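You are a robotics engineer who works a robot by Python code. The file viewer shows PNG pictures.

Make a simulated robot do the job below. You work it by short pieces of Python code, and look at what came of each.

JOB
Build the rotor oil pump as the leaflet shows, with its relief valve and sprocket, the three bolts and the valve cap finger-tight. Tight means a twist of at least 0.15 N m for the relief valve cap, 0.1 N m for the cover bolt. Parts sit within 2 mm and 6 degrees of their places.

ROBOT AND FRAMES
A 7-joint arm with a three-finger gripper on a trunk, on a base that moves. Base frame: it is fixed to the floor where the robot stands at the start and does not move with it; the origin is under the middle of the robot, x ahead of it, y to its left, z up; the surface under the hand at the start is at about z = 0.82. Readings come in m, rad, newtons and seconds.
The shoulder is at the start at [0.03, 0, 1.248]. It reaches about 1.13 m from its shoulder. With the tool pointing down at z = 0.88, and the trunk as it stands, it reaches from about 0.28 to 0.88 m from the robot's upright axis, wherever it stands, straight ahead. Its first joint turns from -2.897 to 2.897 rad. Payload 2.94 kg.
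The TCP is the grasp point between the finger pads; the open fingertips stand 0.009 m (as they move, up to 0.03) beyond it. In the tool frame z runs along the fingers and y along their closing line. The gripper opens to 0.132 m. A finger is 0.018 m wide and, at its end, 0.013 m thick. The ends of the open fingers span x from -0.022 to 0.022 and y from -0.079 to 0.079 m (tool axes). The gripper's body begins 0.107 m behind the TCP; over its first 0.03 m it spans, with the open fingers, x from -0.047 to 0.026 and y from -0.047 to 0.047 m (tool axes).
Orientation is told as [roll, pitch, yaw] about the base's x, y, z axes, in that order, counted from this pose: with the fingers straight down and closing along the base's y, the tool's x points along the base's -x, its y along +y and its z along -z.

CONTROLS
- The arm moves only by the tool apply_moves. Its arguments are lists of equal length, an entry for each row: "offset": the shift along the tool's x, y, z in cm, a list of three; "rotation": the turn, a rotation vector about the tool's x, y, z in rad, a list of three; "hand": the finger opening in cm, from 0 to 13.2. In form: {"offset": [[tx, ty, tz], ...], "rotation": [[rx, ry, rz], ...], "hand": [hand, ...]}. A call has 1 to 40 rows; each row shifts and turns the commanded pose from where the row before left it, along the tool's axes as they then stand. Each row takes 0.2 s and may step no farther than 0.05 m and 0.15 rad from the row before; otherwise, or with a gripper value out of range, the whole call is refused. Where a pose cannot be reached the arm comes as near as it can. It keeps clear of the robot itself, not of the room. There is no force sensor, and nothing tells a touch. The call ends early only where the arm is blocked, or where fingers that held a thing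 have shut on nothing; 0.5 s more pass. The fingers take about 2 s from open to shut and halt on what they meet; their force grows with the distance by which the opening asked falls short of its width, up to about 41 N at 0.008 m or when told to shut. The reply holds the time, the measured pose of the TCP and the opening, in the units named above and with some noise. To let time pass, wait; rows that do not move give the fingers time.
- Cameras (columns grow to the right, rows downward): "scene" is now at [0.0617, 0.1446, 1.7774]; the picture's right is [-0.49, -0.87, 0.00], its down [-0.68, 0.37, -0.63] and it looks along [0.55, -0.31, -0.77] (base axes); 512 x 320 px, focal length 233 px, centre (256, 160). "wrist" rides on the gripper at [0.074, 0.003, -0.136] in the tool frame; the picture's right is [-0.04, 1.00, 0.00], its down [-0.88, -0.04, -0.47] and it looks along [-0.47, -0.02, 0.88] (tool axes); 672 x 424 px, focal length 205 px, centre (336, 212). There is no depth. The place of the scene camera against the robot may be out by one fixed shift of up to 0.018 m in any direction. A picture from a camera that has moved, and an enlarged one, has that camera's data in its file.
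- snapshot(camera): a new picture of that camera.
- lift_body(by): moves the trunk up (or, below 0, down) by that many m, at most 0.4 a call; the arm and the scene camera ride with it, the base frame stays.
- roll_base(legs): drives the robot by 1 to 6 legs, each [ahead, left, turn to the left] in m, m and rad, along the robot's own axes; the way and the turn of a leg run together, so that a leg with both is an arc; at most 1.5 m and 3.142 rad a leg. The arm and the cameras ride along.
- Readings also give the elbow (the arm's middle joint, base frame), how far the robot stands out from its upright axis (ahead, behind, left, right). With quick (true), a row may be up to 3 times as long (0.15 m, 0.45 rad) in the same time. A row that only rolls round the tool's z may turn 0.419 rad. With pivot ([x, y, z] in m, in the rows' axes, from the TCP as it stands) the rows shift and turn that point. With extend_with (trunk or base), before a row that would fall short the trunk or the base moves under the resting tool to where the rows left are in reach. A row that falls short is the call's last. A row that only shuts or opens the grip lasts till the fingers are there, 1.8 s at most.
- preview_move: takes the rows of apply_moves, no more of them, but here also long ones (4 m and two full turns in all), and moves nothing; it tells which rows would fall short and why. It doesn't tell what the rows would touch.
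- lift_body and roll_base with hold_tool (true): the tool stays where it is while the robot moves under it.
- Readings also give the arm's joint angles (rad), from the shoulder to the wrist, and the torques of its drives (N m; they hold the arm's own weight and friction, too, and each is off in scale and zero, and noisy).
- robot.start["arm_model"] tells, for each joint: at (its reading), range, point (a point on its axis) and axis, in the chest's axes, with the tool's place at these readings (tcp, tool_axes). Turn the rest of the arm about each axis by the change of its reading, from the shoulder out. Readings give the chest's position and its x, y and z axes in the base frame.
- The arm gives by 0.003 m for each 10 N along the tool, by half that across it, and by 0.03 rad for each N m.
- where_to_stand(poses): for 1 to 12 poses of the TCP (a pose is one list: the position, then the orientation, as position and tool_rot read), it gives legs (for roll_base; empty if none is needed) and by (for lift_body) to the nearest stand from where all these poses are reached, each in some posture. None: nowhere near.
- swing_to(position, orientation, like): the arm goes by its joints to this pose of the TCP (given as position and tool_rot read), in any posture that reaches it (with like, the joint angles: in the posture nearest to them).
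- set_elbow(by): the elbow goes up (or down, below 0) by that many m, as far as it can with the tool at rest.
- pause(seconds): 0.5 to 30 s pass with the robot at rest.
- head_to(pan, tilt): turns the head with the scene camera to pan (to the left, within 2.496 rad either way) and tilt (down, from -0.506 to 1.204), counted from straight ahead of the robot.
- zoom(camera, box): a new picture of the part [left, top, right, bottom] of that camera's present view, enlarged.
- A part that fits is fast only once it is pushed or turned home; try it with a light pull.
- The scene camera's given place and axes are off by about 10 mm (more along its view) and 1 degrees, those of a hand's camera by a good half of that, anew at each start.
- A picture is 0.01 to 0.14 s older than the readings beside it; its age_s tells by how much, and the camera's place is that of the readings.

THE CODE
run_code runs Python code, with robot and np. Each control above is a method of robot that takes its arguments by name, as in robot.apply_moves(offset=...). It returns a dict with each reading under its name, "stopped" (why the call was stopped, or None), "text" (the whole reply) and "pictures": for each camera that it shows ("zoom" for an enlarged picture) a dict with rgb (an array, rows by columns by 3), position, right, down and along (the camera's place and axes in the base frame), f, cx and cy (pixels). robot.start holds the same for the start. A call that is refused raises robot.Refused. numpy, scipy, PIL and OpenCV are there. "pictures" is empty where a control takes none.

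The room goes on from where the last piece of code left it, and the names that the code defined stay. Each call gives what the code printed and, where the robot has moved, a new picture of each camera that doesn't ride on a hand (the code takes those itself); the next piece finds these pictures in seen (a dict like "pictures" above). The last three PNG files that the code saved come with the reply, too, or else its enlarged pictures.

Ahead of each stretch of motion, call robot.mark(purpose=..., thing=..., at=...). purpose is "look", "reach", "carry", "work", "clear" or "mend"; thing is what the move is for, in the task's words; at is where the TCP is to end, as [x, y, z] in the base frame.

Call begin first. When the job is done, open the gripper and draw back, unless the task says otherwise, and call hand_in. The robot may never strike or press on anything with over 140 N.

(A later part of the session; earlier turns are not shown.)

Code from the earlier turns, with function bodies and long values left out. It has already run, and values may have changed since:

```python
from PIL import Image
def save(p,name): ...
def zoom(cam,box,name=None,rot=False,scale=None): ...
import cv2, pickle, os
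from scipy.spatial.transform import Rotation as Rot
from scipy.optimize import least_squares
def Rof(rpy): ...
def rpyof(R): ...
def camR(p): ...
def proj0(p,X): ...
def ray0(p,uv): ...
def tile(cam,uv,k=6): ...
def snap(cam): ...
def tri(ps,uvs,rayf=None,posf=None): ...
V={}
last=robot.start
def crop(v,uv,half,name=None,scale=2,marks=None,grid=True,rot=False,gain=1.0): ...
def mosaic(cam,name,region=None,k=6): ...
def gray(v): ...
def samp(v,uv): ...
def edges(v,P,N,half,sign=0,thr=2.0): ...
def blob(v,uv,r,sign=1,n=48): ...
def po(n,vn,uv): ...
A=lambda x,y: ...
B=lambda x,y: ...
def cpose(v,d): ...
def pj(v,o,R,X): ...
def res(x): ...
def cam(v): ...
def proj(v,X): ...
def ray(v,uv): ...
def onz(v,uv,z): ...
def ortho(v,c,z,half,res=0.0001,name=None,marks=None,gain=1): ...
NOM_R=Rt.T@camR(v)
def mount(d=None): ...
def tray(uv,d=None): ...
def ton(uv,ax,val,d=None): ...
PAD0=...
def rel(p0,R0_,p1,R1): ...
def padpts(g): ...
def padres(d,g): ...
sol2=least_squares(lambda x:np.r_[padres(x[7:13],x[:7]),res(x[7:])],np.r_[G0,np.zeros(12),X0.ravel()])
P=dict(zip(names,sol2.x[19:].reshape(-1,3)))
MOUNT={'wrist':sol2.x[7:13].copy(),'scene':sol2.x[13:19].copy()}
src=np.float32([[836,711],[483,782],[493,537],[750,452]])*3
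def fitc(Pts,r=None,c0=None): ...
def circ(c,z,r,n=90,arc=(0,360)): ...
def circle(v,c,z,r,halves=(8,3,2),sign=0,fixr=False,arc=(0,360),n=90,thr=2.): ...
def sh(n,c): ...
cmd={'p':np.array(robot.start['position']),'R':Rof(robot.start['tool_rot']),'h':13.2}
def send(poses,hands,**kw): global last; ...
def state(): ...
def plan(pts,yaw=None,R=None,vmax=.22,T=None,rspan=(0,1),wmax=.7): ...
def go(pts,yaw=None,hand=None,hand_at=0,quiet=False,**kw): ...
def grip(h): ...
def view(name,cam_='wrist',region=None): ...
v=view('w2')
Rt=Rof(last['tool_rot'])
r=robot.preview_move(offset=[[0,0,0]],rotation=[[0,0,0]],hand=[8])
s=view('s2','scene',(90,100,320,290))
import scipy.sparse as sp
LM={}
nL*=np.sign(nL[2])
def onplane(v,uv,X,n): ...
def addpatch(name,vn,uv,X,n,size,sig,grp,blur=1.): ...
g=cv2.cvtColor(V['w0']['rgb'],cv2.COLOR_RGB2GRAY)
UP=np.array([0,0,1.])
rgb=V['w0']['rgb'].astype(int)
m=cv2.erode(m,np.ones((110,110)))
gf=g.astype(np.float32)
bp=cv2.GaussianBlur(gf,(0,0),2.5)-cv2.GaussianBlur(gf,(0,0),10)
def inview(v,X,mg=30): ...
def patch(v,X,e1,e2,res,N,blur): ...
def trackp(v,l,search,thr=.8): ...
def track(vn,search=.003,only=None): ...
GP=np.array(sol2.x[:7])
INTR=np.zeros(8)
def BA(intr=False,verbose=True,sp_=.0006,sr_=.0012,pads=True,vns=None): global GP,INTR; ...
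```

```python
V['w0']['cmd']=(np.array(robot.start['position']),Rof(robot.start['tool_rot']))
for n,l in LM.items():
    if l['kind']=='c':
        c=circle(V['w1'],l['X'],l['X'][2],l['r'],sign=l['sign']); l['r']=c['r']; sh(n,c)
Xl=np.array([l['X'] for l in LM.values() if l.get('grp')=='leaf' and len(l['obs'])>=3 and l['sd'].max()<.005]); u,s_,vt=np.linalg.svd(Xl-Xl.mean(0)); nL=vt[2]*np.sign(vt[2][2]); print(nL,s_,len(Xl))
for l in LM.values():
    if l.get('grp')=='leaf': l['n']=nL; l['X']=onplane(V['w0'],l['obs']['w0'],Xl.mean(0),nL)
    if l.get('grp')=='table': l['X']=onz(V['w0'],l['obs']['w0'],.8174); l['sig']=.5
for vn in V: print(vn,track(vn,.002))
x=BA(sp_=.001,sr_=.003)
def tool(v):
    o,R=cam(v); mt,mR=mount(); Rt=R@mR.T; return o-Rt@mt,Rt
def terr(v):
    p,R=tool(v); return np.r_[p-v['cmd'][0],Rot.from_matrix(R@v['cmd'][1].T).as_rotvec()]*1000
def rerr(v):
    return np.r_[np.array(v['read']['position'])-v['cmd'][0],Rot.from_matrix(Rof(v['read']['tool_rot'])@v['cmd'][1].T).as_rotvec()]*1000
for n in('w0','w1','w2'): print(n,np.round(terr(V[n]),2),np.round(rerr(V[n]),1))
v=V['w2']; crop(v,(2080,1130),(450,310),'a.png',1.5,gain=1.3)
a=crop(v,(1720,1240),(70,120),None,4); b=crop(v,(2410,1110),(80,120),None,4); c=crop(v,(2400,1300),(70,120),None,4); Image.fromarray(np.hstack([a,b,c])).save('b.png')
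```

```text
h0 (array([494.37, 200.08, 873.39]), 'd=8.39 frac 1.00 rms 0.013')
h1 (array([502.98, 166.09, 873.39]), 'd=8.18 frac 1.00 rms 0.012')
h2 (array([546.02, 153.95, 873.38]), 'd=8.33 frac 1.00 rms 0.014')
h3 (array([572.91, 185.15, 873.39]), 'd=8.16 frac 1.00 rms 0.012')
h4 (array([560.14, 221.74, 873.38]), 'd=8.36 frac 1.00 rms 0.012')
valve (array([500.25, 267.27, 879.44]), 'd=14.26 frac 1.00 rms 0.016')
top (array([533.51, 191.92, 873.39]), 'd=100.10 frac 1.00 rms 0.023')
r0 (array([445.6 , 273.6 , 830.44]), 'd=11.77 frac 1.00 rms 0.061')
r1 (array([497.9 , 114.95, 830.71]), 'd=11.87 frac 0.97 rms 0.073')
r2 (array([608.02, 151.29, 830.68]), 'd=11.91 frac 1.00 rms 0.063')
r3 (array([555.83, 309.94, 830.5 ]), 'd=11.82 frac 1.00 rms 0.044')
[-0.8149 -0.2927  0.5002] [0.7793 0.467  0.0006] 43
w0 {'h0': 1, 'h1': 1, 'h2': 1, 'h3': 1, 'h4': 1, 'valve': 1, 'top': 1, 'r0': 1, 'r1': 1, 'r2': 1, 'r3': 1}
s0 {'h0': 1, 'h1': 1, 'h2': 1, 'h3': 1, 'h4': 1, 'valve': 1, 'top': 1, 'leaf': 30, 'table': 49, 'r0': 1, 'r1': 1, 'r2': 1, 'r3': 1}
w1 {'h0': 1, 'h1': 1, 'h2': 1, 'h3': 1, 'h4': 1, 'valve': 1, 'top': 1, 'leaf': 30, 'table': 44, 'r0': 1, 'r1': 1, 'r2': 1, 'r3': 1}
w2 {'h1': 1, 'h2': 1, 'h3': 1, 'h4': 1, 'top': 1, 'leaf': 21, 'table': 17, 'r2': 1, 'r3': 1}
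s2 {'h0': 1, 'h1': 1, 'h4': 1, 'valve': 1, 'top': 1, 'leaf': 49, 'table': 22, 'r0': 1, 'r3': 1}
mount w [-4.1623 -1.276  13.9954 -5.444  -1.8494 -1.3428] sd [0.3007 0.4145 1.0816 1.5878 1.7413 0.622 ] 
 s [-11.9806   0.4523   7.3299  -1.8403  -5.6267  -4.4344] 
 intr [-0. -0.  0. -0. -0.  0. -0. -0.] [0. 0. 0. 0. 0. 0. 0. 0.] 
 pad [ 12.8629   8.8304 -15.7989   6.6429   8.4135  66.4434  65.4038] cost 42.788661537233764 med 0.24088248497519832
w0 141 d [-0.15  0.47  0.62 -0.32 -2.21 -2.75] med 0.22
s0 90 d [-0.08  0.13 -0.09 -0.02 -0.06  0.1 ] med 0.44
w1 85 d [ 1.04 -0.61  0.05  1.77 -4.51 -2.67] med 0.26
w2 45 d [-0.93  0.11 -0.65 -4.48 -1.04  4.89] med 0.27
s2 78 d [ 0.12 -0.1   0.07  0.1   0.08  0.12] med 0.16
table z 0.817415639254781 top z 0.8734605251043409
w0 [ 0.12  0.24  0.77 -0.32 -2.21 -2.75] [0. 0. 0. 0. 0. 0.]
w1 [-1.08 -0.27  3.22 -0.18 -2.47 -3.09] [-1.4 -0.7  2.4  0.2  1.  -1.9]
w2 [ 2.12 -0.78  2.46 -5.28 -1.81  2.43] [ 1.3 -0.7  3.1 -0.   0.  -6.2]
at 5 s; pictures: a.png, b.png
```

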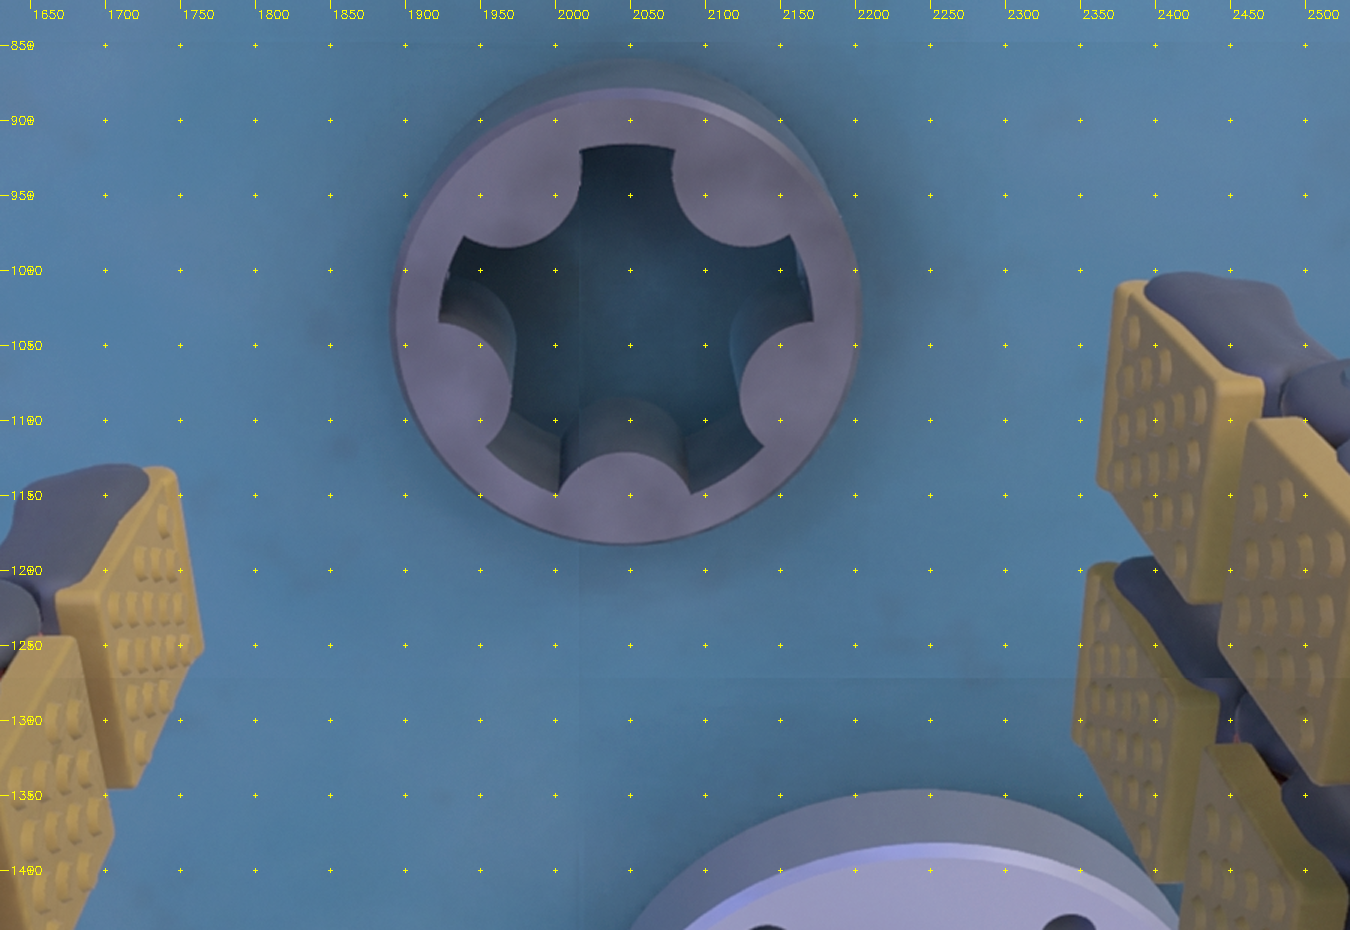

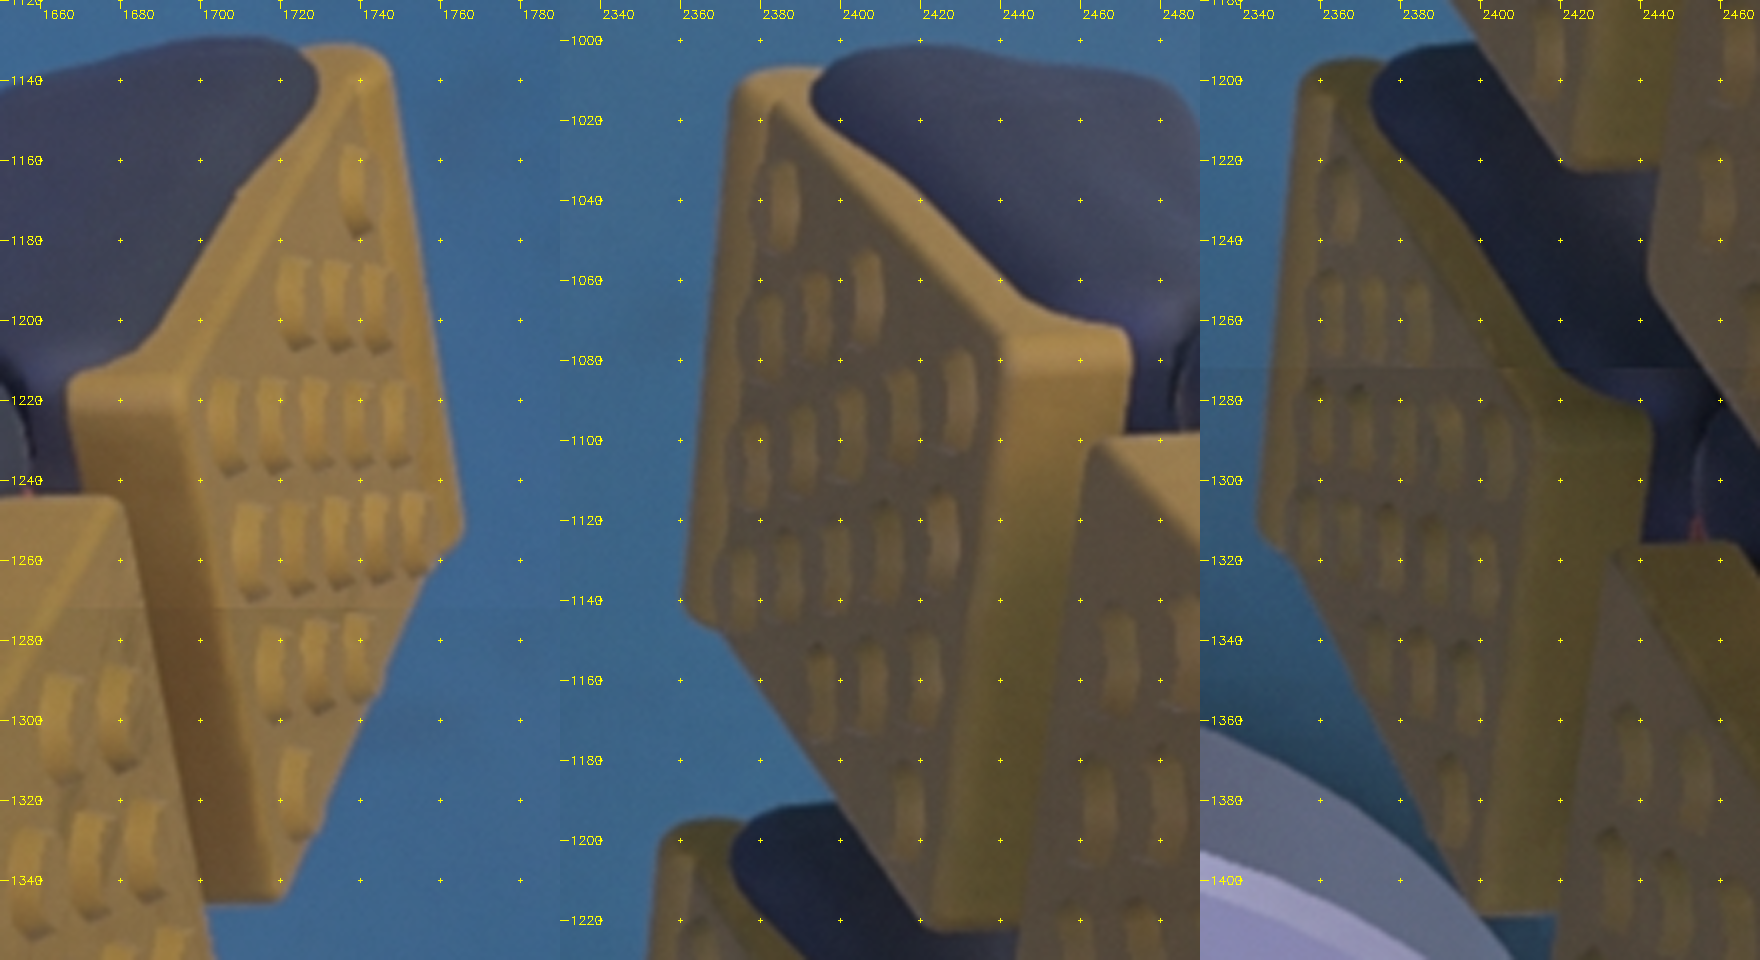

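```python
PAD1={'T':[(1696.25,1213),(1720.5,1346.5),(1739.5,1141.25),(1759.25,1260.75),(1747,1132),(1766.75,1254.5)],
'A':[(2440.75,1073.75),(2423,1223),(2383.75,1015),(2369.5,1147.75),(2373.75,1008),(2360.5,1143)],
'B':[(2413.75,1285),(2398.75,1408.75),(2363.75,1203),(2352.5,1319.5),(2355,1196.25),(2343.75,1313.75)]}
Q=padpts(GP)
for PD in(PAD0,PAD1):
  for k in Q:
    s=least_squares(lambda t:(pj(V['w0'],*mount(),Q[k]+t)-PD[k]).ravel(),np.zeros(3)); print(k,s.x*1000,s.cost)
s=least_squares(lambda t:np.concatenate([(pj(V['w0'],*mount(),Q[k]+[0,t[0]*(1 if k=='T' else -1)+t[2],t[1]])-PAD1[k]).ravel() for k in Q]),np.zeros(3)); print(s.x*1000,s.cost)
def circ3(vs,c,z,r,**kw):
    c=np.r_[c[:2],z]
    for it in range(3):
        cs=[circle(v,c,c[2],r,**kw) for v in vs]
        X,e=tri(vs,[proj(v,k['c']) for v,k in zip(vs,cs)],ray,lambda v:cam(v)[0]); c=X; r=cs[0]['r']
    print(np.round(X*1000,2),'d',[round(k['r']*2000,2) for k in cs],'frac',[round(k['frac'],2) for k in cs],'miss',np.round(np.array(e)*1000,2)); return X,r
v=V['w2']; cor=np.array([(580,150),(675,151),(790,234),(813,321),(764,446),(692,495),(558,494),(486,446),(439,322),(464,236)])/1.5+[1630,820]
def symang(Pts,c,n): 
    a=np.arctan2(Pts[:,1]-c[1],Pts[:,0]-c[0]); return np.degrees(np.angle(np.exp(1j*n*a).sum()))/n
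C=onz(v,cor,.8374); c=C.mean(0); print(c,np.linalg.norm(C-c,axis=1),symang(C,c,5),np.degrees(np.arctan2(C[:,1]-c[1],C[:,0]-c[0])))
ims=[ortho(V[n],c,.8374,.035,.00014,marks=C,gain=1.4) for n in('w2','s0','s2')]; Image.fromarray(np.hstack(ims)).save('a.png')
sh('rotor',circle(v,c,.8366,.029,(4,2,2)))
print('pocket'); circ3([V['w1'],V['w0'],V['s0']],LM['top']['X'],.8735,.029)
print('shaft hole'); HS,r=circ3([V['w1'],V['w0'],V['w2']],(.5345,.189),.8625,.0056,sign=1)
print(HS-LM['top']['X'])
for n in ['h0','h1','h2','h3','h4','valve']:
    d=LM[n]['X']-LM['top']['X']; print(n,np.hypot(*d[:2])*1000,np.degrees(np.arctan2(d[1],d[0])))
```

```text
T [ 0.0987  0.096  -0.1916] 21.451497382995935
A [ 0.0424 -0.0516 -0.116 ] 9.582514647694312
B [-0.355   0.3057  0.5652] 13.79479650546469
T [-0.0705 25.5395 17.8651] 16.943053169482816
A [  0.1654 -25.546   17.5023] 10.540564995313684
B [  0.1819 -25.5848  17.5307] 11.97775199181452
[25.5122 17.8183  0.046 ] 40.599681748729196
[0.6746 0.3091 0.8374] [0.0229 0.0227 0.023  0.0228 0.0228 0.023  0.0228 0.0228 0.0229 0.0229] 18.827356254476832 [ 176.8244  148.7459  105.1061   76.777    32.86      4.7838  -39.1059  -67.4142 -111.0995 -139.2018]
rotor (array([674.18, 309.23, 836.6 ]), 'd=57.49 frac 0.64 rms 0.075')
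pocket
[533.87 191.71 873.39] d [np.float64(58.43), np.float64(58.35), np.float64(58.32)] frac [np.float64(1.0), np.float64(1.0), np.float64(1.0)] miss [0.   0.01 0.01]
shaft hole
[534.92 188.49 862.45] d [np.float64(12.25), np.float64(12.0), np.float64(12.24)] frac [np.float64(1.0), np.float64(1.0), np.float64(1.0)] miss [0.   0.01 0.  ]
[ 0.0011 -0.0032 -0.011 ]
h0 40.002999462361686 168.25098327614657
h1 40.01688391457986 -139.7688778973763
h2 40.01974015980433 -71.7697393238558
h3 40.00996213599619 -9.777258865161473
h4 39.99660748833632 48.23178091089245
valve 82.38500066095204 113.83161959209241
at 5 s; pictures: a.png
```

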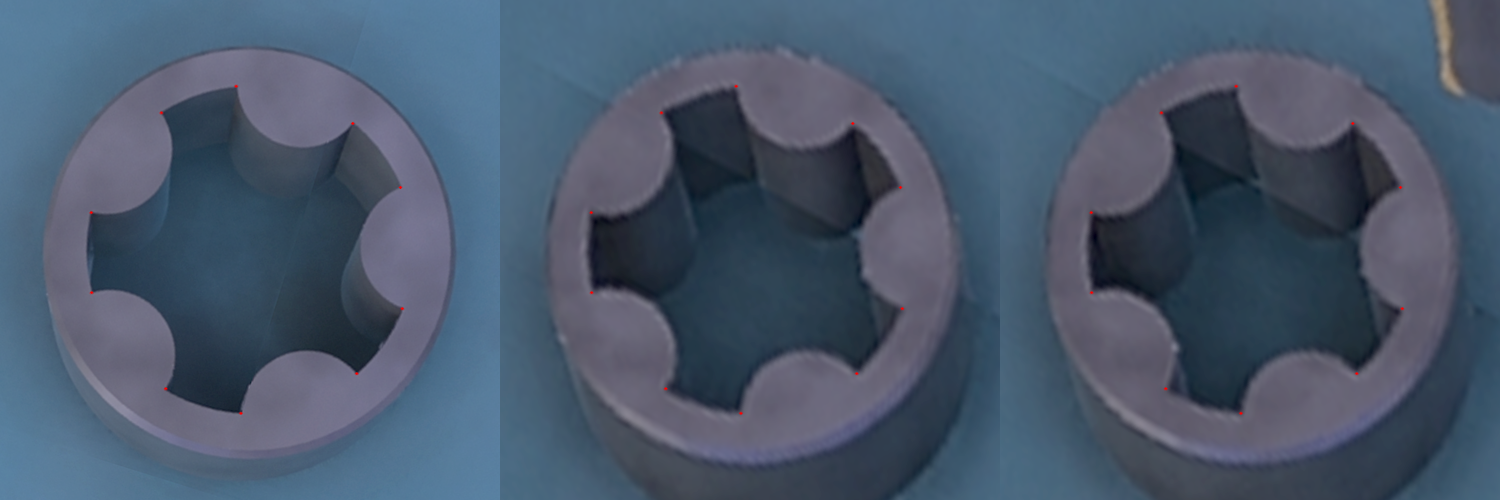

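```python
def tip(w): return (29.4-58+np.sqrt(58**2-(w/2-21.2)**2))/1000
def pnp(vn,searches=(.005,.001),verbose=True):
    v=V[vn]
    for s_ in searches:
        cnt=track(vn,s_); ls=[l for l in LM.values() if vn in l['obs'] and 'sd' in l and len(l['obs'])>=3]
        X=np.array([l['X'] for l in ls]); U=np.array([l['obs'][vn] for l in ls]); S=np.array([l['sig'] for l in ls])[:,None]
        o0,R0_=cpose(v,MOUNT[v['cam']]); ps=lambda d:(o0+d[:3],Rot.from_rotvec(d[3:]).as_matrix()@R0_)
        f=lambda d:np.r_[((pj(v,*ps(d),X)-U)/S).ravel(),d[:3]/.002,d[3:]/.005]
        d=v.get('d',np.zeros(6))
        for fs in(20,1.5): so=least_squares(f,d,loss='cauchy',f_scale=fs,x_scale=1e-3); d=so.x
        v['d']=d; v['pose']=ps(d)
    if verbose: print(vn,cnt,'med %.2f'%np.median(np.abs(so.fun)),'sd',np.round(np.sqrt(np.diag(np.linalg.inv(so.jac.T@so.jac)))*1e3,2))
ERR=np.zeros(6); nview=[3]
def look(show=True,region=None):
    global ERR,v
    n='w%d'%nview[0]; nview[0]+=1; v=view(n,'wrist',region); pnp(n); ERR=terr(v)/1000; p,R=tool(v)
    print(' tool',np.round(p*1000,2),np.round(np.degrees(rpyof(R)),2),'err',np.round(ERR*1000,2),'read',np.round(rerr(v),1))
    if show: crop(v,(2016,1272),(2016,1272),'a.png',1/3)
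    for k in list(V)[:-6]:
        if k not in('w0','w1'): V[k].pop('g',None)
    return v
ERR=terr(V['w2'])/1000
ZT=.8174; ROT=np.array([.6746,.3091,.8374])
tgt=ROT+[0,0,-.0075+tip(57.6)]
robot.mark(purpose='reach',thing='outer rotor',at=tgt.tolist())
go(tgt-ERR[:3],T=1.0); look()
```

```text
t 6.2 stopped None pos [0.6724, 0.3085, 0.8572] err mm [-0.0841 -1.3802  0.864 ] rot [0.0, 0.0, -0.268] cmd [ 0.      0.     -0.2618] w 0.0804 
  q [-0.449, 0.922, 0.312, 1.196, 0.002, 0.705, 0.714] tau [-0.22, -36.32, -15.98, -8.09, 0.11, 0.06, 0.1] chest [0.0078, 0.0043, 1.246]
w3 {'h3': 1, 'h4': 1, 'leaf': 6, 'table': 8, 'r2': 1} med 0.49 sd [0.06 0.05 0.07 0.23 0.22 0.2 ]
 tool [672.49 309.12 858.29] [ -0.06  -0.1  -15.35] err [ 0.01 -0.76  1.96 -1.56 -1.47 -6.16] read [-0.1 -1.4  0.9 -0.   0.  -6.2]
at 6 s; pictures: scene, a.png
```

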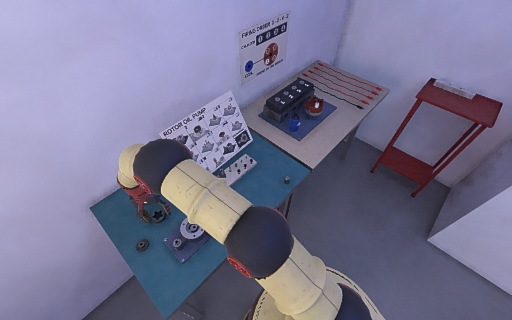

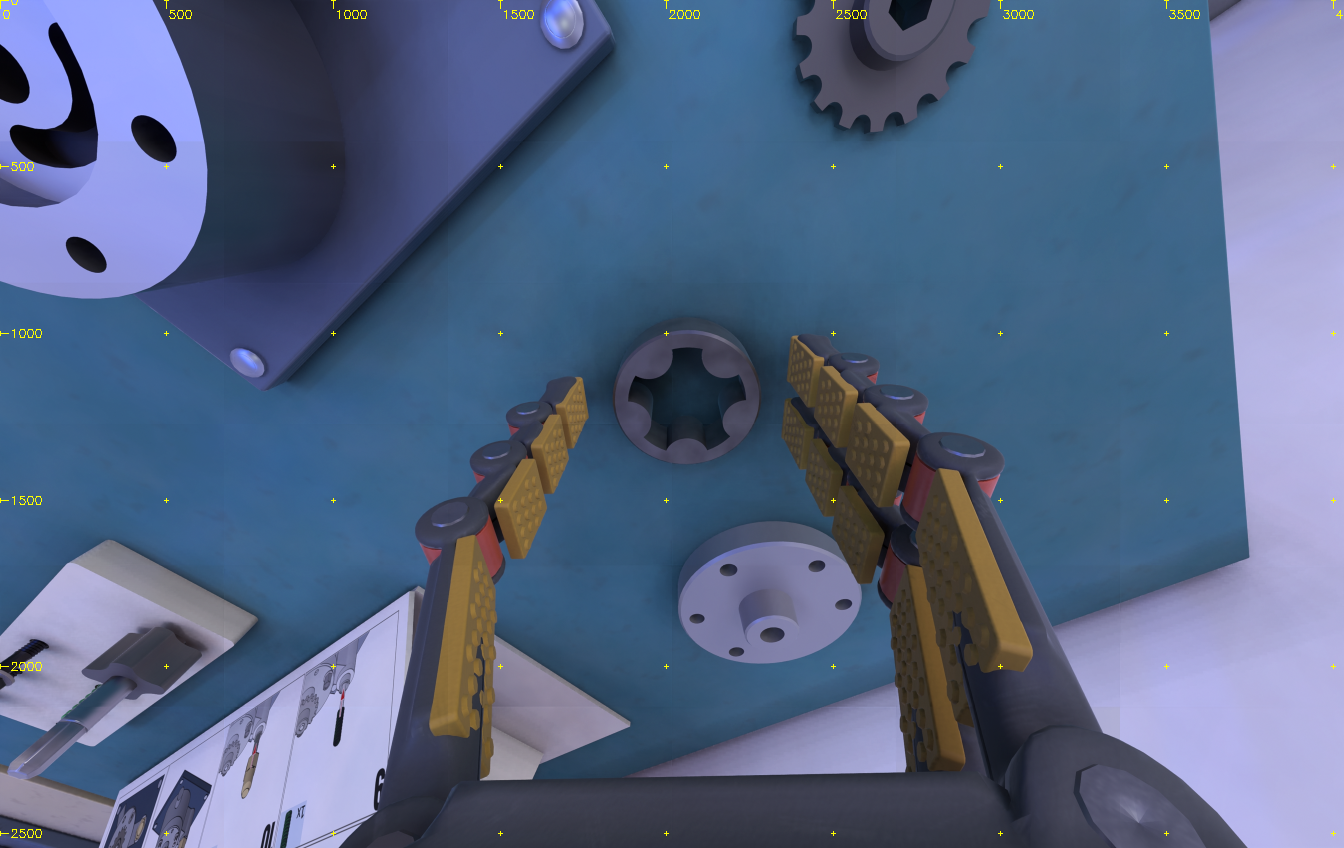

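```python
print([(n,V[n]['age_s']) for n in V])
last=robot.pause(seconds=.5); state(); look(False); print(v['age_s'])
```

```text
[('w0', 0.127), ('s0', 0.138), ('w1', 0.115), ('w2', 0.122), ('s2', 0.133), ('w3', 0.139)]
t 6.7 stopped None pos [0.6724, 0.3086, 0.8572] err mm [-0.0841 -1.2802  0.864 ] rot [0.0, 0.0, -0.268] cmd [ 0.      0.     -0.2618] w 0.0804 
  q [-0.449, 0.922, 0.312, 1.196, 0.002, 0.703, 0.714] tau [-0.34, -36.09, -16.46, -7.94, 0.14, 0.06, 0.12] chest [0.0077, 0.0043, 1.246]
w4 {'h3': 1, 'h4': 1, 'leaf': 7, 'table': 8, 'r2': 1} med 0.51 sd [0.05 0.05 0.06 0.2  0.22 0.17]
 tool [672.1  308.97 858.18] [  0.01  -0.18 -15.35] err [-0.38 -0.91  1.85 -0.67 -3.08 -6.09] read [-0.1 -1.3  0.9 -0.   0.  -6.2]
0.115
at 7 s; pictures: scene, 263_zoom.png, 264_zoom.png, 265_zoom.png
```

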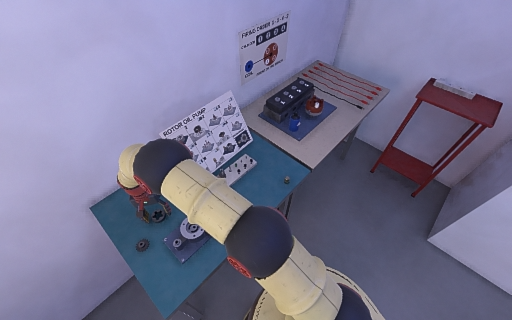

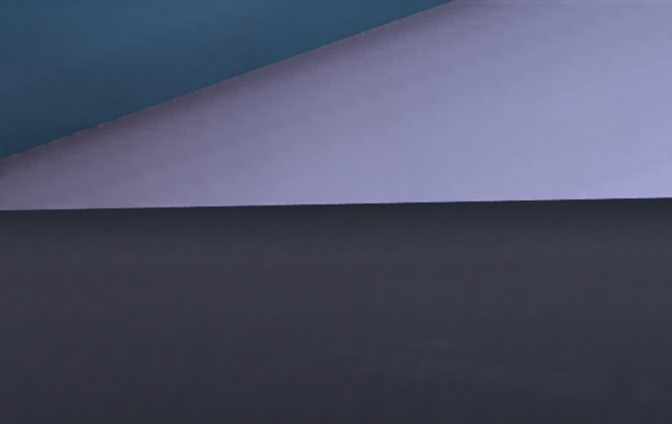

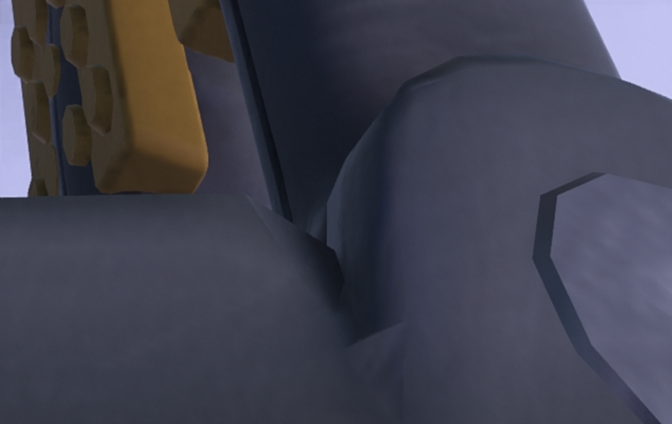

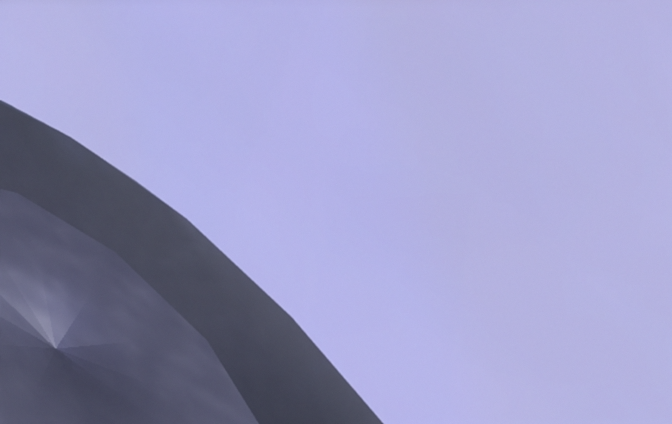

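```python
for n in('w0','w1','w2','w3','w4'):
    r=V[n]['read']; Rt=Rof(r['tool_rot']); print(n,Rt.T@(V[n]['position']-r['position'])*1000,Rot.from_matrix(Rt.T@camR(V[n])@NOM_R.T).as_rotvec()*1000)
def go(pts,yaw=None,hand=None,hand_at=0,quiet=False,still=2,then=None,**kw):
    poses,s=plan(pts,yaw,**kw)
    hs=[cmd['h'] if (hand is None or si<hand_at) else hand for si in s]
    if then is not None: poses=poses+[poses[-1]]; hs=hs+[then]
    poses=poses+[poses[-1]]*still; hs=hs+[hs[-1]]*still; assert len(poses)<=40,len(poses)
    r=send(poses,hs)
    if not quiet or r['stopped']: state()
    return r
go(tgt-ERR[:3],T=.4,then=5.0); look()
crop(v,(2050,1200),(400,300),'b.png',1.6,gain=1.3)
```

```text
w0 [  73.5953    2.3113 -135.9024] [0. 0. 0.]
w1 [  74.9027    3.3039 -136.4252] [ 2.2564  0.7026 -1.4976]
w2 [  72.2566    2.5575 -135.7   ] [ 0.5748 -0.9453 -3.739 ]
w3 [  74.1777    2.7559 -136.9   ] [ 1.7767  1.606  -3.5521]
w4 [  74.2477    2.633  -136.9   ] [ 1.2982  1.0894 -3.6287]
t 8.8 stopped None pos [0.6742, 0.3082, 0.8573] err mm [-0.7833 -1.8093  0.3464] rot [-0.002, 0.002, -0.268] cmd [ 0.      0.     -0.2618] w 0.0573 
  q [-0.447, 0.929, 0.309, 1.187, 0.0, 0.714, 0.714] tau [-0.69, -35.37, -16.38, -8.49, 0.34, 0.26, 0.14] chest [0.0077, 0.0041, 1.246]
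w5 {'h3': 1, 'h4': 1, 'leaf': 7, 'table': 8, 'r2': 1} med 0.55 sd [0.06 0.05 0.07 0.26 0.22 0.21]
 tool [674.74 309.08 859.  ] [ -0.12  -0.12 -15.38] err [-0.25 -0.93  2.05 -2.6  -1.39 -6.56] read [-0.8 -1.8  0.3 -1.4  2.5 -6.2]
at 9 s; pictures: scene, a.png, b.png
```

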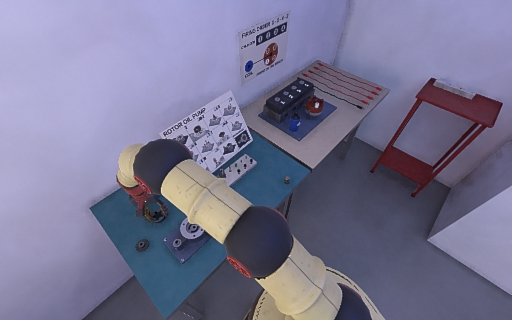

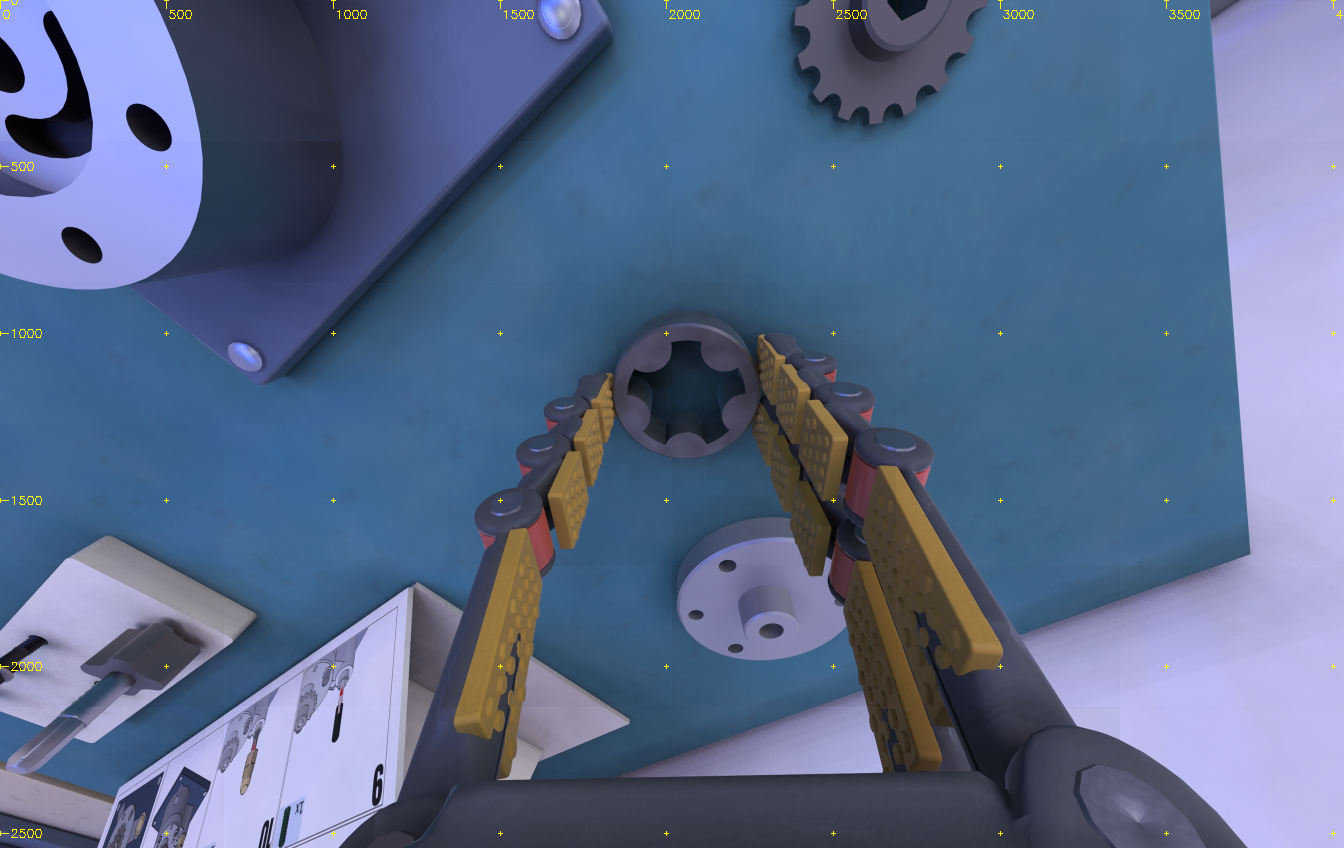

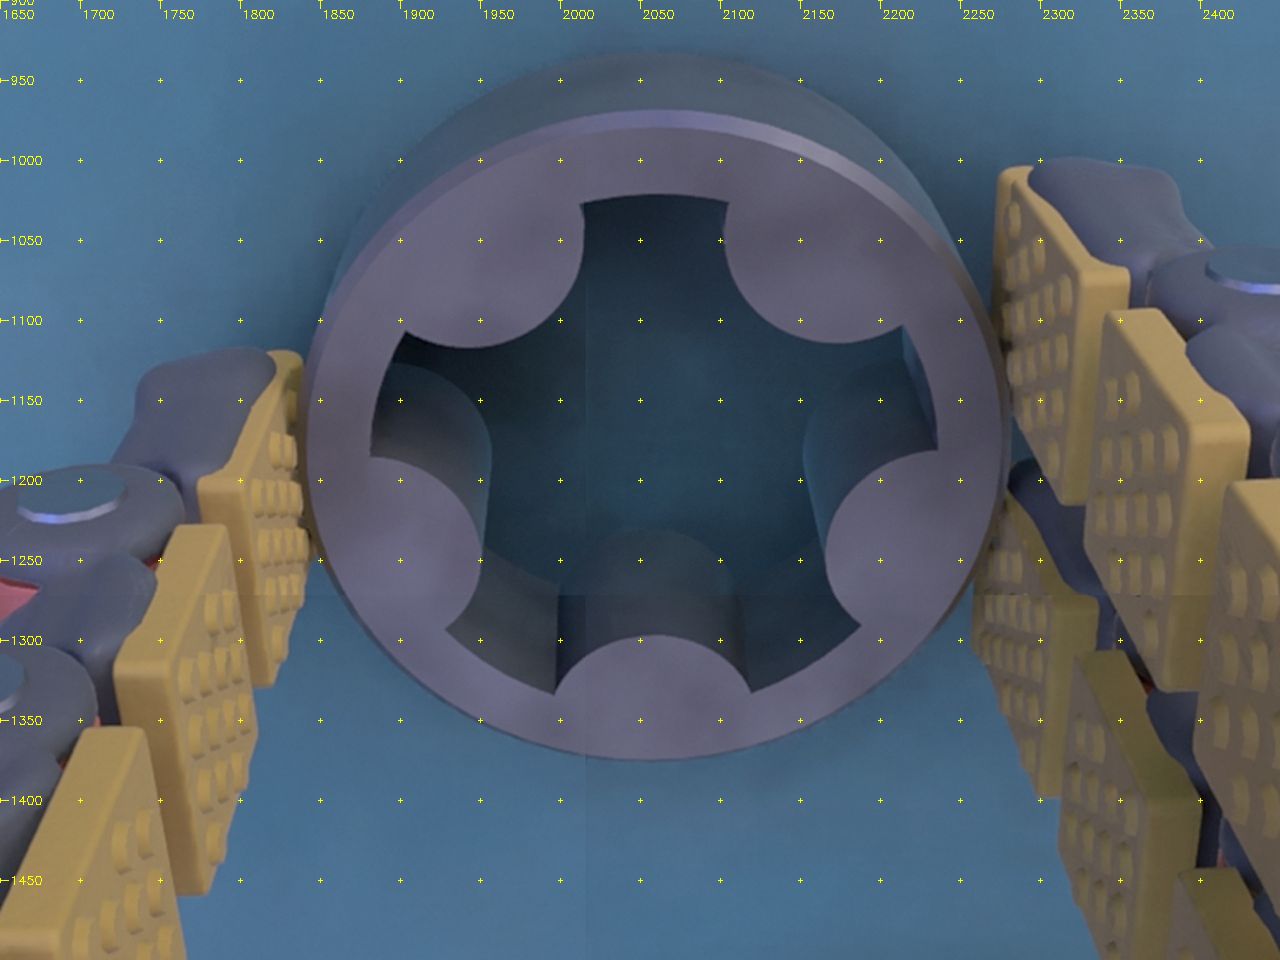

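```python
def Rz(deg): return Rot.from_euler('z',deg,degrees=True).as_matrix()
ZH=LM['top']['X'][2]; HC=LM['top']['X'].copy(); HA=-71.77
cor=np.array([(580,203),(729,202),(902,324),(938,449),(862,625),(752,693),(554,695),(445,630),(370,456),(405,330)])/1.6+[1650,900]
C=onz(v,cor,.8374); c=C.mean(0); a=symang(C,c,5); print(c,np.linalg.norm(C-c,axis=1),a)
for k in range(5):
    an=a+36+72*k; q=c+Rz(an)@[.0235,0,0]; cc=circle(v,q,.8374,.009,arc=(an+115,an+245),n=40); print(np.linalg.norm(cc['c']-c)*1000,cc['r']*1000)
def hold(v,X,Rp=np.eye(3)):
    global HELD
    p,R=tool(v); HELD=(R.T@(np.array(X)-p),R.T@Rp); print('held at',np.round(HELD[0]*1000,2),'axis',np.round(HELD[1][:,2]*1000,1))
def want(X,Rp):
    R=Rp@HELD[1].T; p=np.array(X)-R@HELD[0]
    return p-ERR[:3],Rot.from_rotvec(-ERR[3:]).as_matrix()@R
def where(v):
    p,R=tool(v); X=p+R@HELD[0]; Rp=R@HELD[1]; print('part',np.round(X*1000,2),'tilt mrad',np.round(Rp[:2,2]*1000,1),'yaw %.2f'%np.degrees(np.arctan2(Rp[1,0],Rp[0,0]))); return X,Rp
hold(v,c-[0,0,.02],Rz(a)); vg=v
p,R=want(HC+[0,0,.004],Rz(HA+72)); print(p,np.degrees(rpyof(R)))
robot.mark(purpose='carry',thing='outer rotor',at=(p-[0,0,.015]).tolist())
go([[*cmd['p'][:2],.955],[*p[:2],.955],p],R=R,rspan=(.1,.9)); look(); where(v)
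crop(v,(2050,1200),(400,300),'b.png',1.6,gain=1.3,marks=cor)
```

```text
[0.6743 0.3094 0.8374] [0.023  0.0229 0.0229 0.0229 0.023  0.023  0.023  0.023  0.0229 0.023 ] 18.89616541770325
24.53115423466579 9.081215526066913
24.51245362088547 9.084918638676548
24.551778433227245 9.12305597010252
24.50567545952179 9.048019438596421
24.570357582945547 9.085094946325171
held at [ 0.55  0.32 41.6 ] axis [   -2.     -2.1 -1000. ]
[0.5344 0.1922 0.917 ] [ -0.0436   0.0332 -33.6661]
t 10.4 stopped stopped in row 7: the held thing left the tool; the commanded pose is now the measured one pos [0.5966, 0.2438, 0.9586] err mm [62.2275 51.5986 41.5905] rot [0.004, -0.005, -0.474] cmd [-0.0008  0.0006 -0.5876] w 0.0488 
  q [-0.407, 0.56, 0.394, 1.532, -0.002, 0.644, 0.883] tau [-0.97, -28.79, -15.35, -8.26, 0.04, -0.03, -0.03] chest [0.0059, 0.0029, 1.2462]
w6 {'h0': 1, 'h1': 1, 'h2': 1, 'h3': 1, 'h4': 1, 'valve': 1, 'top': 1, 'leaf': 10, 'table': 37, 'r3': 1} med 0.57 sd [0.04 0.02 0.04 0.12 0.14 0.07]
 tool [599.72 246.4  958.22] [  0.31  -0.47 -26.66] err [ 65.34  54.2   41.21   0.96 -10.68 122.36] read [ 62.2  51.6  41.6   1.3  -7.2 113.6]
part [599.77 246.98 916.62] tilt mrad [-8.9 -4. ] yaw 7.62
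at 10 s; pictures: scene, a.png, b.png
```

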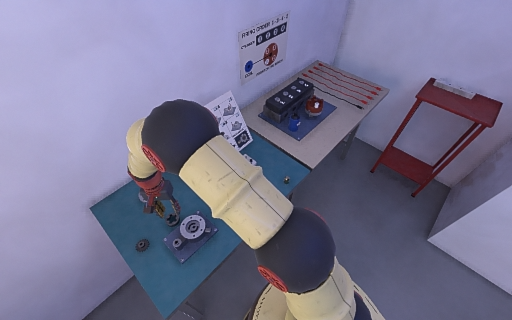

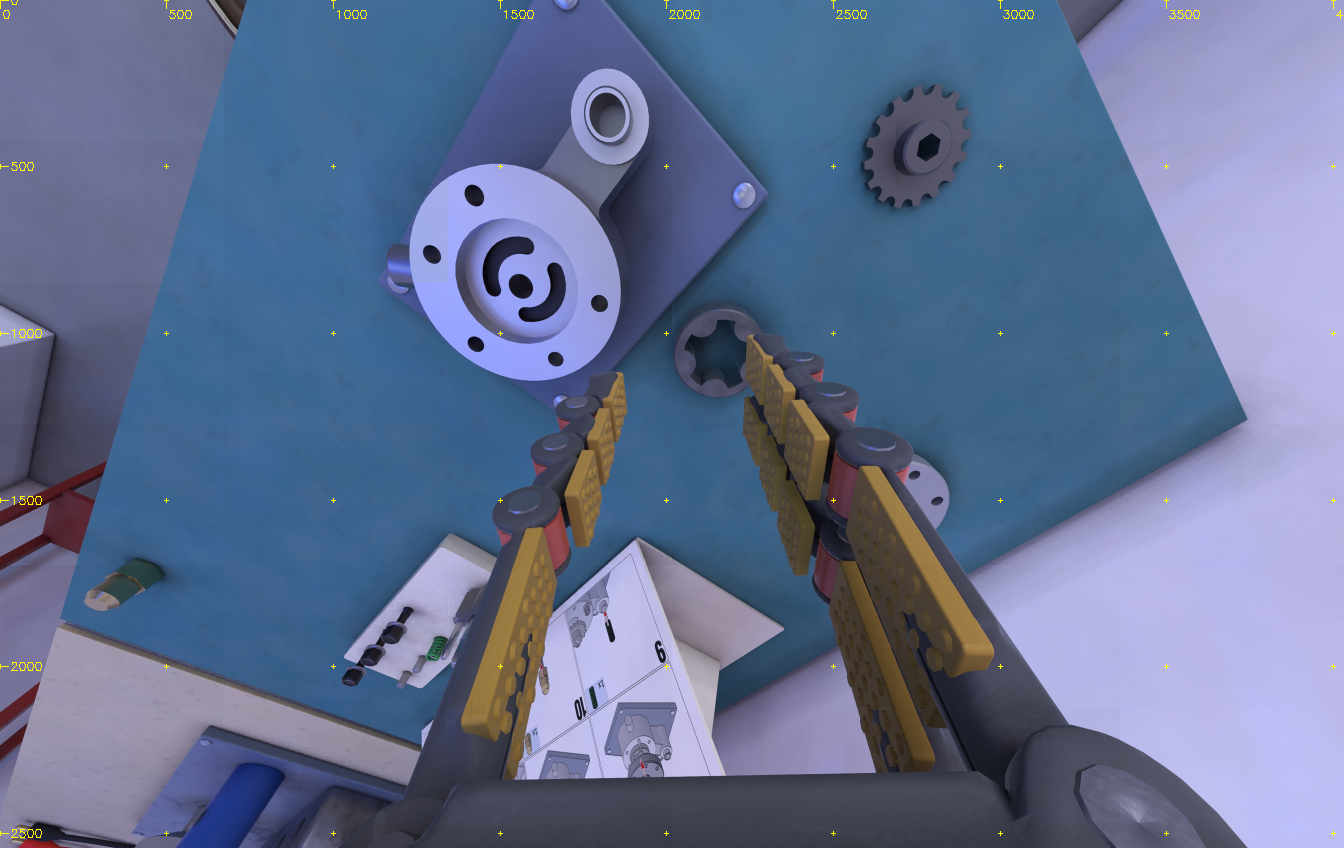

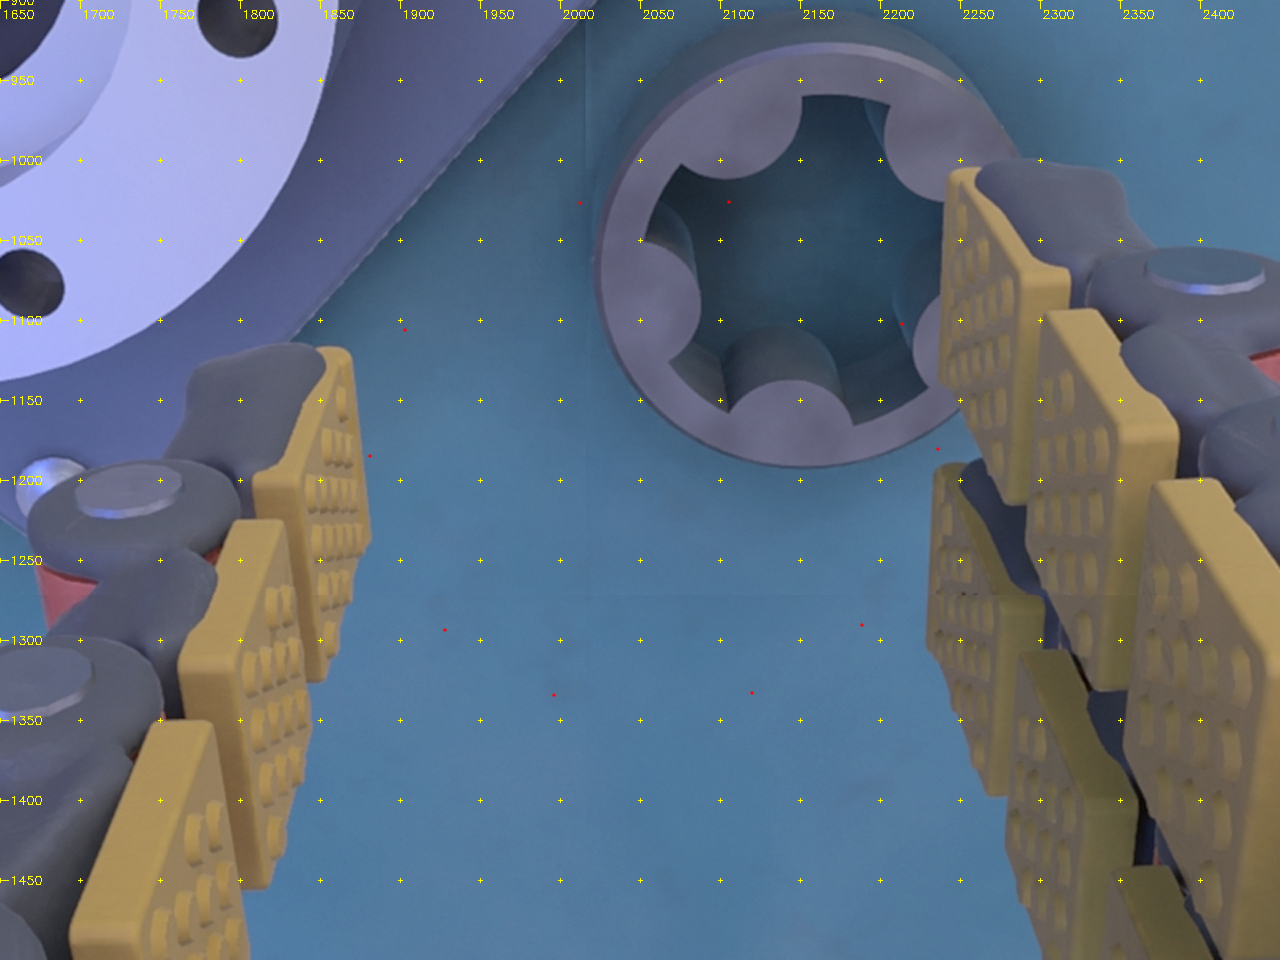

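```python
_send=send
def send(poses,hands,**kw):
    r=_send(poses,hands,**kw)
    if r['stopped']: cmd.update(p=np.array(r['position']),R=Rof(r['tool_rot']))
    return r
cmd.update(p=np.array(last['position']),R=Rof(last['tool_rot']))
def arcs(c,r,a0,a1,n,z=0):
    a=np.radians(np.linspace(a0,a1,n)); Pm=np.stack([c[0]+r*np.cos(a),c[1]+r*np.sin(a),np.full(n,z)],1); T=np.stack([-np.sin(a),np.cos(a),0*a],1); return np.hstack([Pm,T])
M_OUT=np.vstack([arcs((Rz(36+72*k)@[.02453,0,0]),.00908,36+72*k+115,36+72*k+245,16,.02) for k in range(5)]+[arcs((0,0),.02295,72*k-10,72*k+10,5,.02) for k in range(5)])
def fitm(vs,M,X,Rp,dof=(0,1,5),halves=(10,4,2,2),thr=1.5,verbose=True,draw=None,half=200,scale=2.5,gain=1.3):
    vs=vs if isinstance(vs,list) else [vs]; X=np.array(X,float); dof=list(dof)
    for h in halves:
        data=[]
        for v_ in vs:
            Mv=M(v_,X,Rp) if callable(M) else M
            W=X+Mv[:,:3]@Rp.T; U=proj(v_,W); T=proj(v_,W+1e-5*Mv[:,3:6]@Rp.T)-U; N=np.stack([T[:,1],-T[:,0]],1); N/=np.linalg.norm(N,axis=1,keepdims=True)
            E,ok=edges(v_,U,N,h if v_['cam']=='wrist' else max(1.5,h/3),0,thr); data.append((v_,Mv[ok,:3],E[ok],N[ok],Mv))
        def ps(x):
            d=np.zeros(6); d[dof]=x; return X+d[:3],Rot.from_rotvec(d[3:]).as_matrix()@Rp
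        def f(x):
            X1,R1=ps(x); return np.concatenate([((proj(v_,X1+m@R1.T)-E)*N).sum(1) for v_,m,E,N,_ in data])
        so=least_squares(f,np.zeros(len(dof)),loss='cauchy',f_scale=max(.4,h/6),x_scale=1e-3); X,Rp=ps(so.x)
    if verbose: print('fit',np.round(X*1000,2),'tilt',np.round(Rp[:2,2]*1000,1),'yaw %.2f'%np.degrees(np.arctan2(Rp[1,0],Rp[0,0])),'inl %d/%d med %.2f'%((np.abs(so.fun)<1).sum(),sum(len(d[4]) for d in data),np.median(np.abs(so.fun))),'sd',np.round(.5e3*np.sqrt(np.diag(np.linalg.pinv(so.jac.T@so.jac))),2))
    if draw:
        ims=[]
        for v_,m,E,N,Mv in data:
            U=proj(v_,X+Mv[:,:3]@Rp.T); k=1 if v_['cam']=='wrist' else 4; ims.append(crop(v_,(U.min(0)+U.max(0))/2,half//k,None,scale*k,U,gain=gain))
        hh=min(i.shape[0] for i in ims); Image.fromarray(np.hstack([i[:hh] for i in ims])).save(draw)
    return X,Rp
c=onz(v,np.array([(816,268)])/1.6+[1650,900],.8374)[0]; C=onz(v,np.array([(801,97),(890,105),(853,426),(728,413),(668,361),(645,240),(681,164)])/1.6+[1650,900],.8374); c=np.r_[fitc(C)[0][:2],ZT]; print(c,symang(C[[0,1,3,4,5,6]],c,5))
Xo,Ro=fitm(v,M_OUT,c,Rz(symang(C[[0,1,3,4,5,6]],c,5)),halves=(4,2,2),draw='a.png')
sh('dia',circle(V['w5'],(.6743,.3094),.8364,.0288,(2,2),arc=(100,230)));sh('dia',circle(V['w4'],(.6743,.3094),.8364,.0288,(2,2)))
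```

```text
[0.6283 0.2596 0.8174] 0.6079716980450244
fit [628.24 259.56 817.4 ] tilt [0. 0.] yaw 0.63 inl 92/105 med 0.10 sd [0.02 0.02 0.99]
dia (array([674.45, 309.38, 836.4 ]), 'd=58.23 frac 0.94 rms 0.028')
dia (array([674.34, 309.16, 836.4 ]), 'd=57.75 frac 0.61 rms 0.053')
at 10 s; pictures: a.png
```

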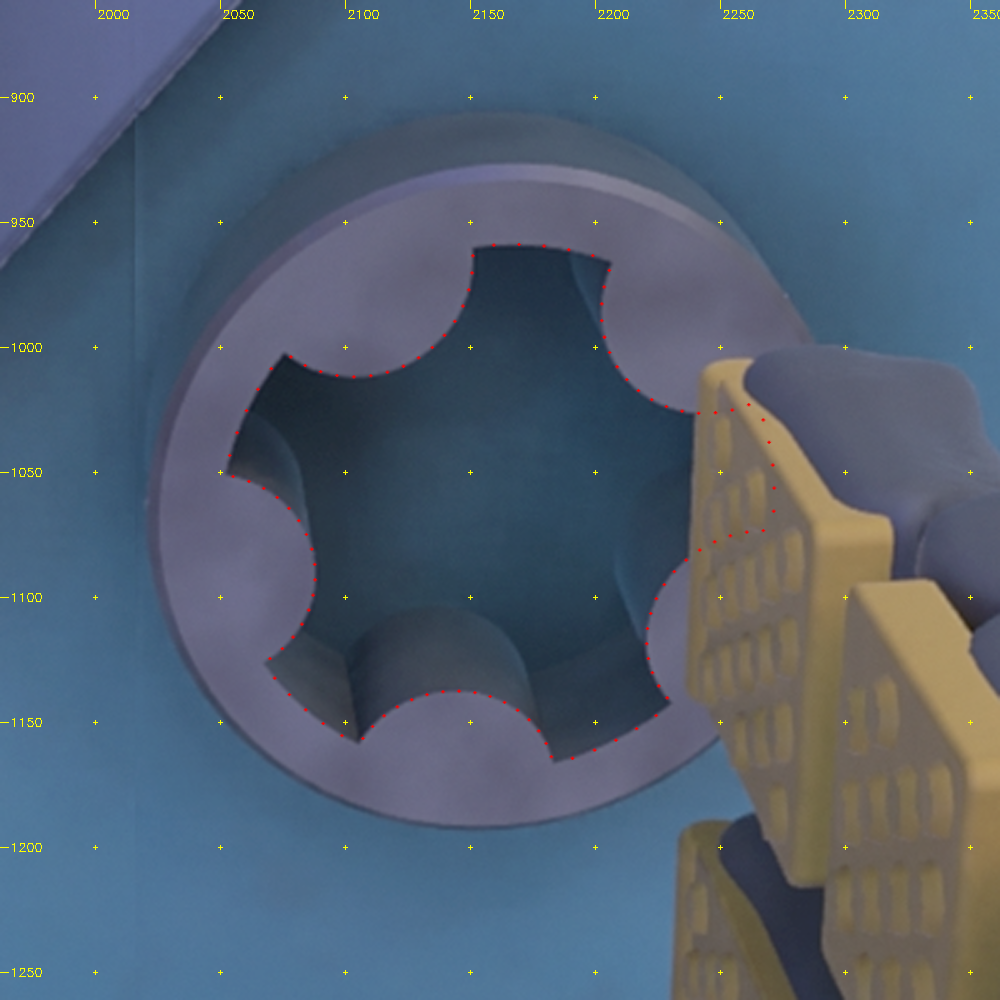

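```python
ERR=np.array([0.0005,0.0005,.001,0,0,0])
tgt=Xo+[0,0,.02-.015+tip(57.6)]
robot.mark(purpose='mend',thing='outer rotor',at=tgt.tolist())
go([[*(tgt-ERR[:3])[:2],.93],tgt-ERR[:3]+[0,0,.008]],yaw=10,hand=7.6,T=1.6,rspan=(0,.7)); look()
```

```text
t 13.0 stopped None pos [0.6272, 0.2609, 0.8566] err mm [-0.5354  1.8435 -1.6999] rot [0.001, 0.004, 0.172] cmd [0.     0.     0.1745] w 0.0757 
  q [-0.408, 0.785, 0.408, 1.358, 0.005, 0.586, 0.232] tau [-0.14, -32.72, -15.69, -7.45, 0.22, 0.18, 0.11] chest [0.0078, 0.0033, 1.2468]
w7 {'h2': 1, 'h3': 1, 'h4': 1, 'leaf': 6, 'table': 9, 'r2': 1, 'r3': 1} med 0.70 sd [0.02 0.02 0.03 0.25 0.14 0.09]
 tool [628.1  259.7  857.11] [ 0.05 -0.02  9.85] err [ 0.36  0.64 -1.19  0.92 -0.16 -2.58] read [-0.5  1.8 -1.7  0.3  4.1 -2.5]
at 13 s; pictures: scene, a.png
```

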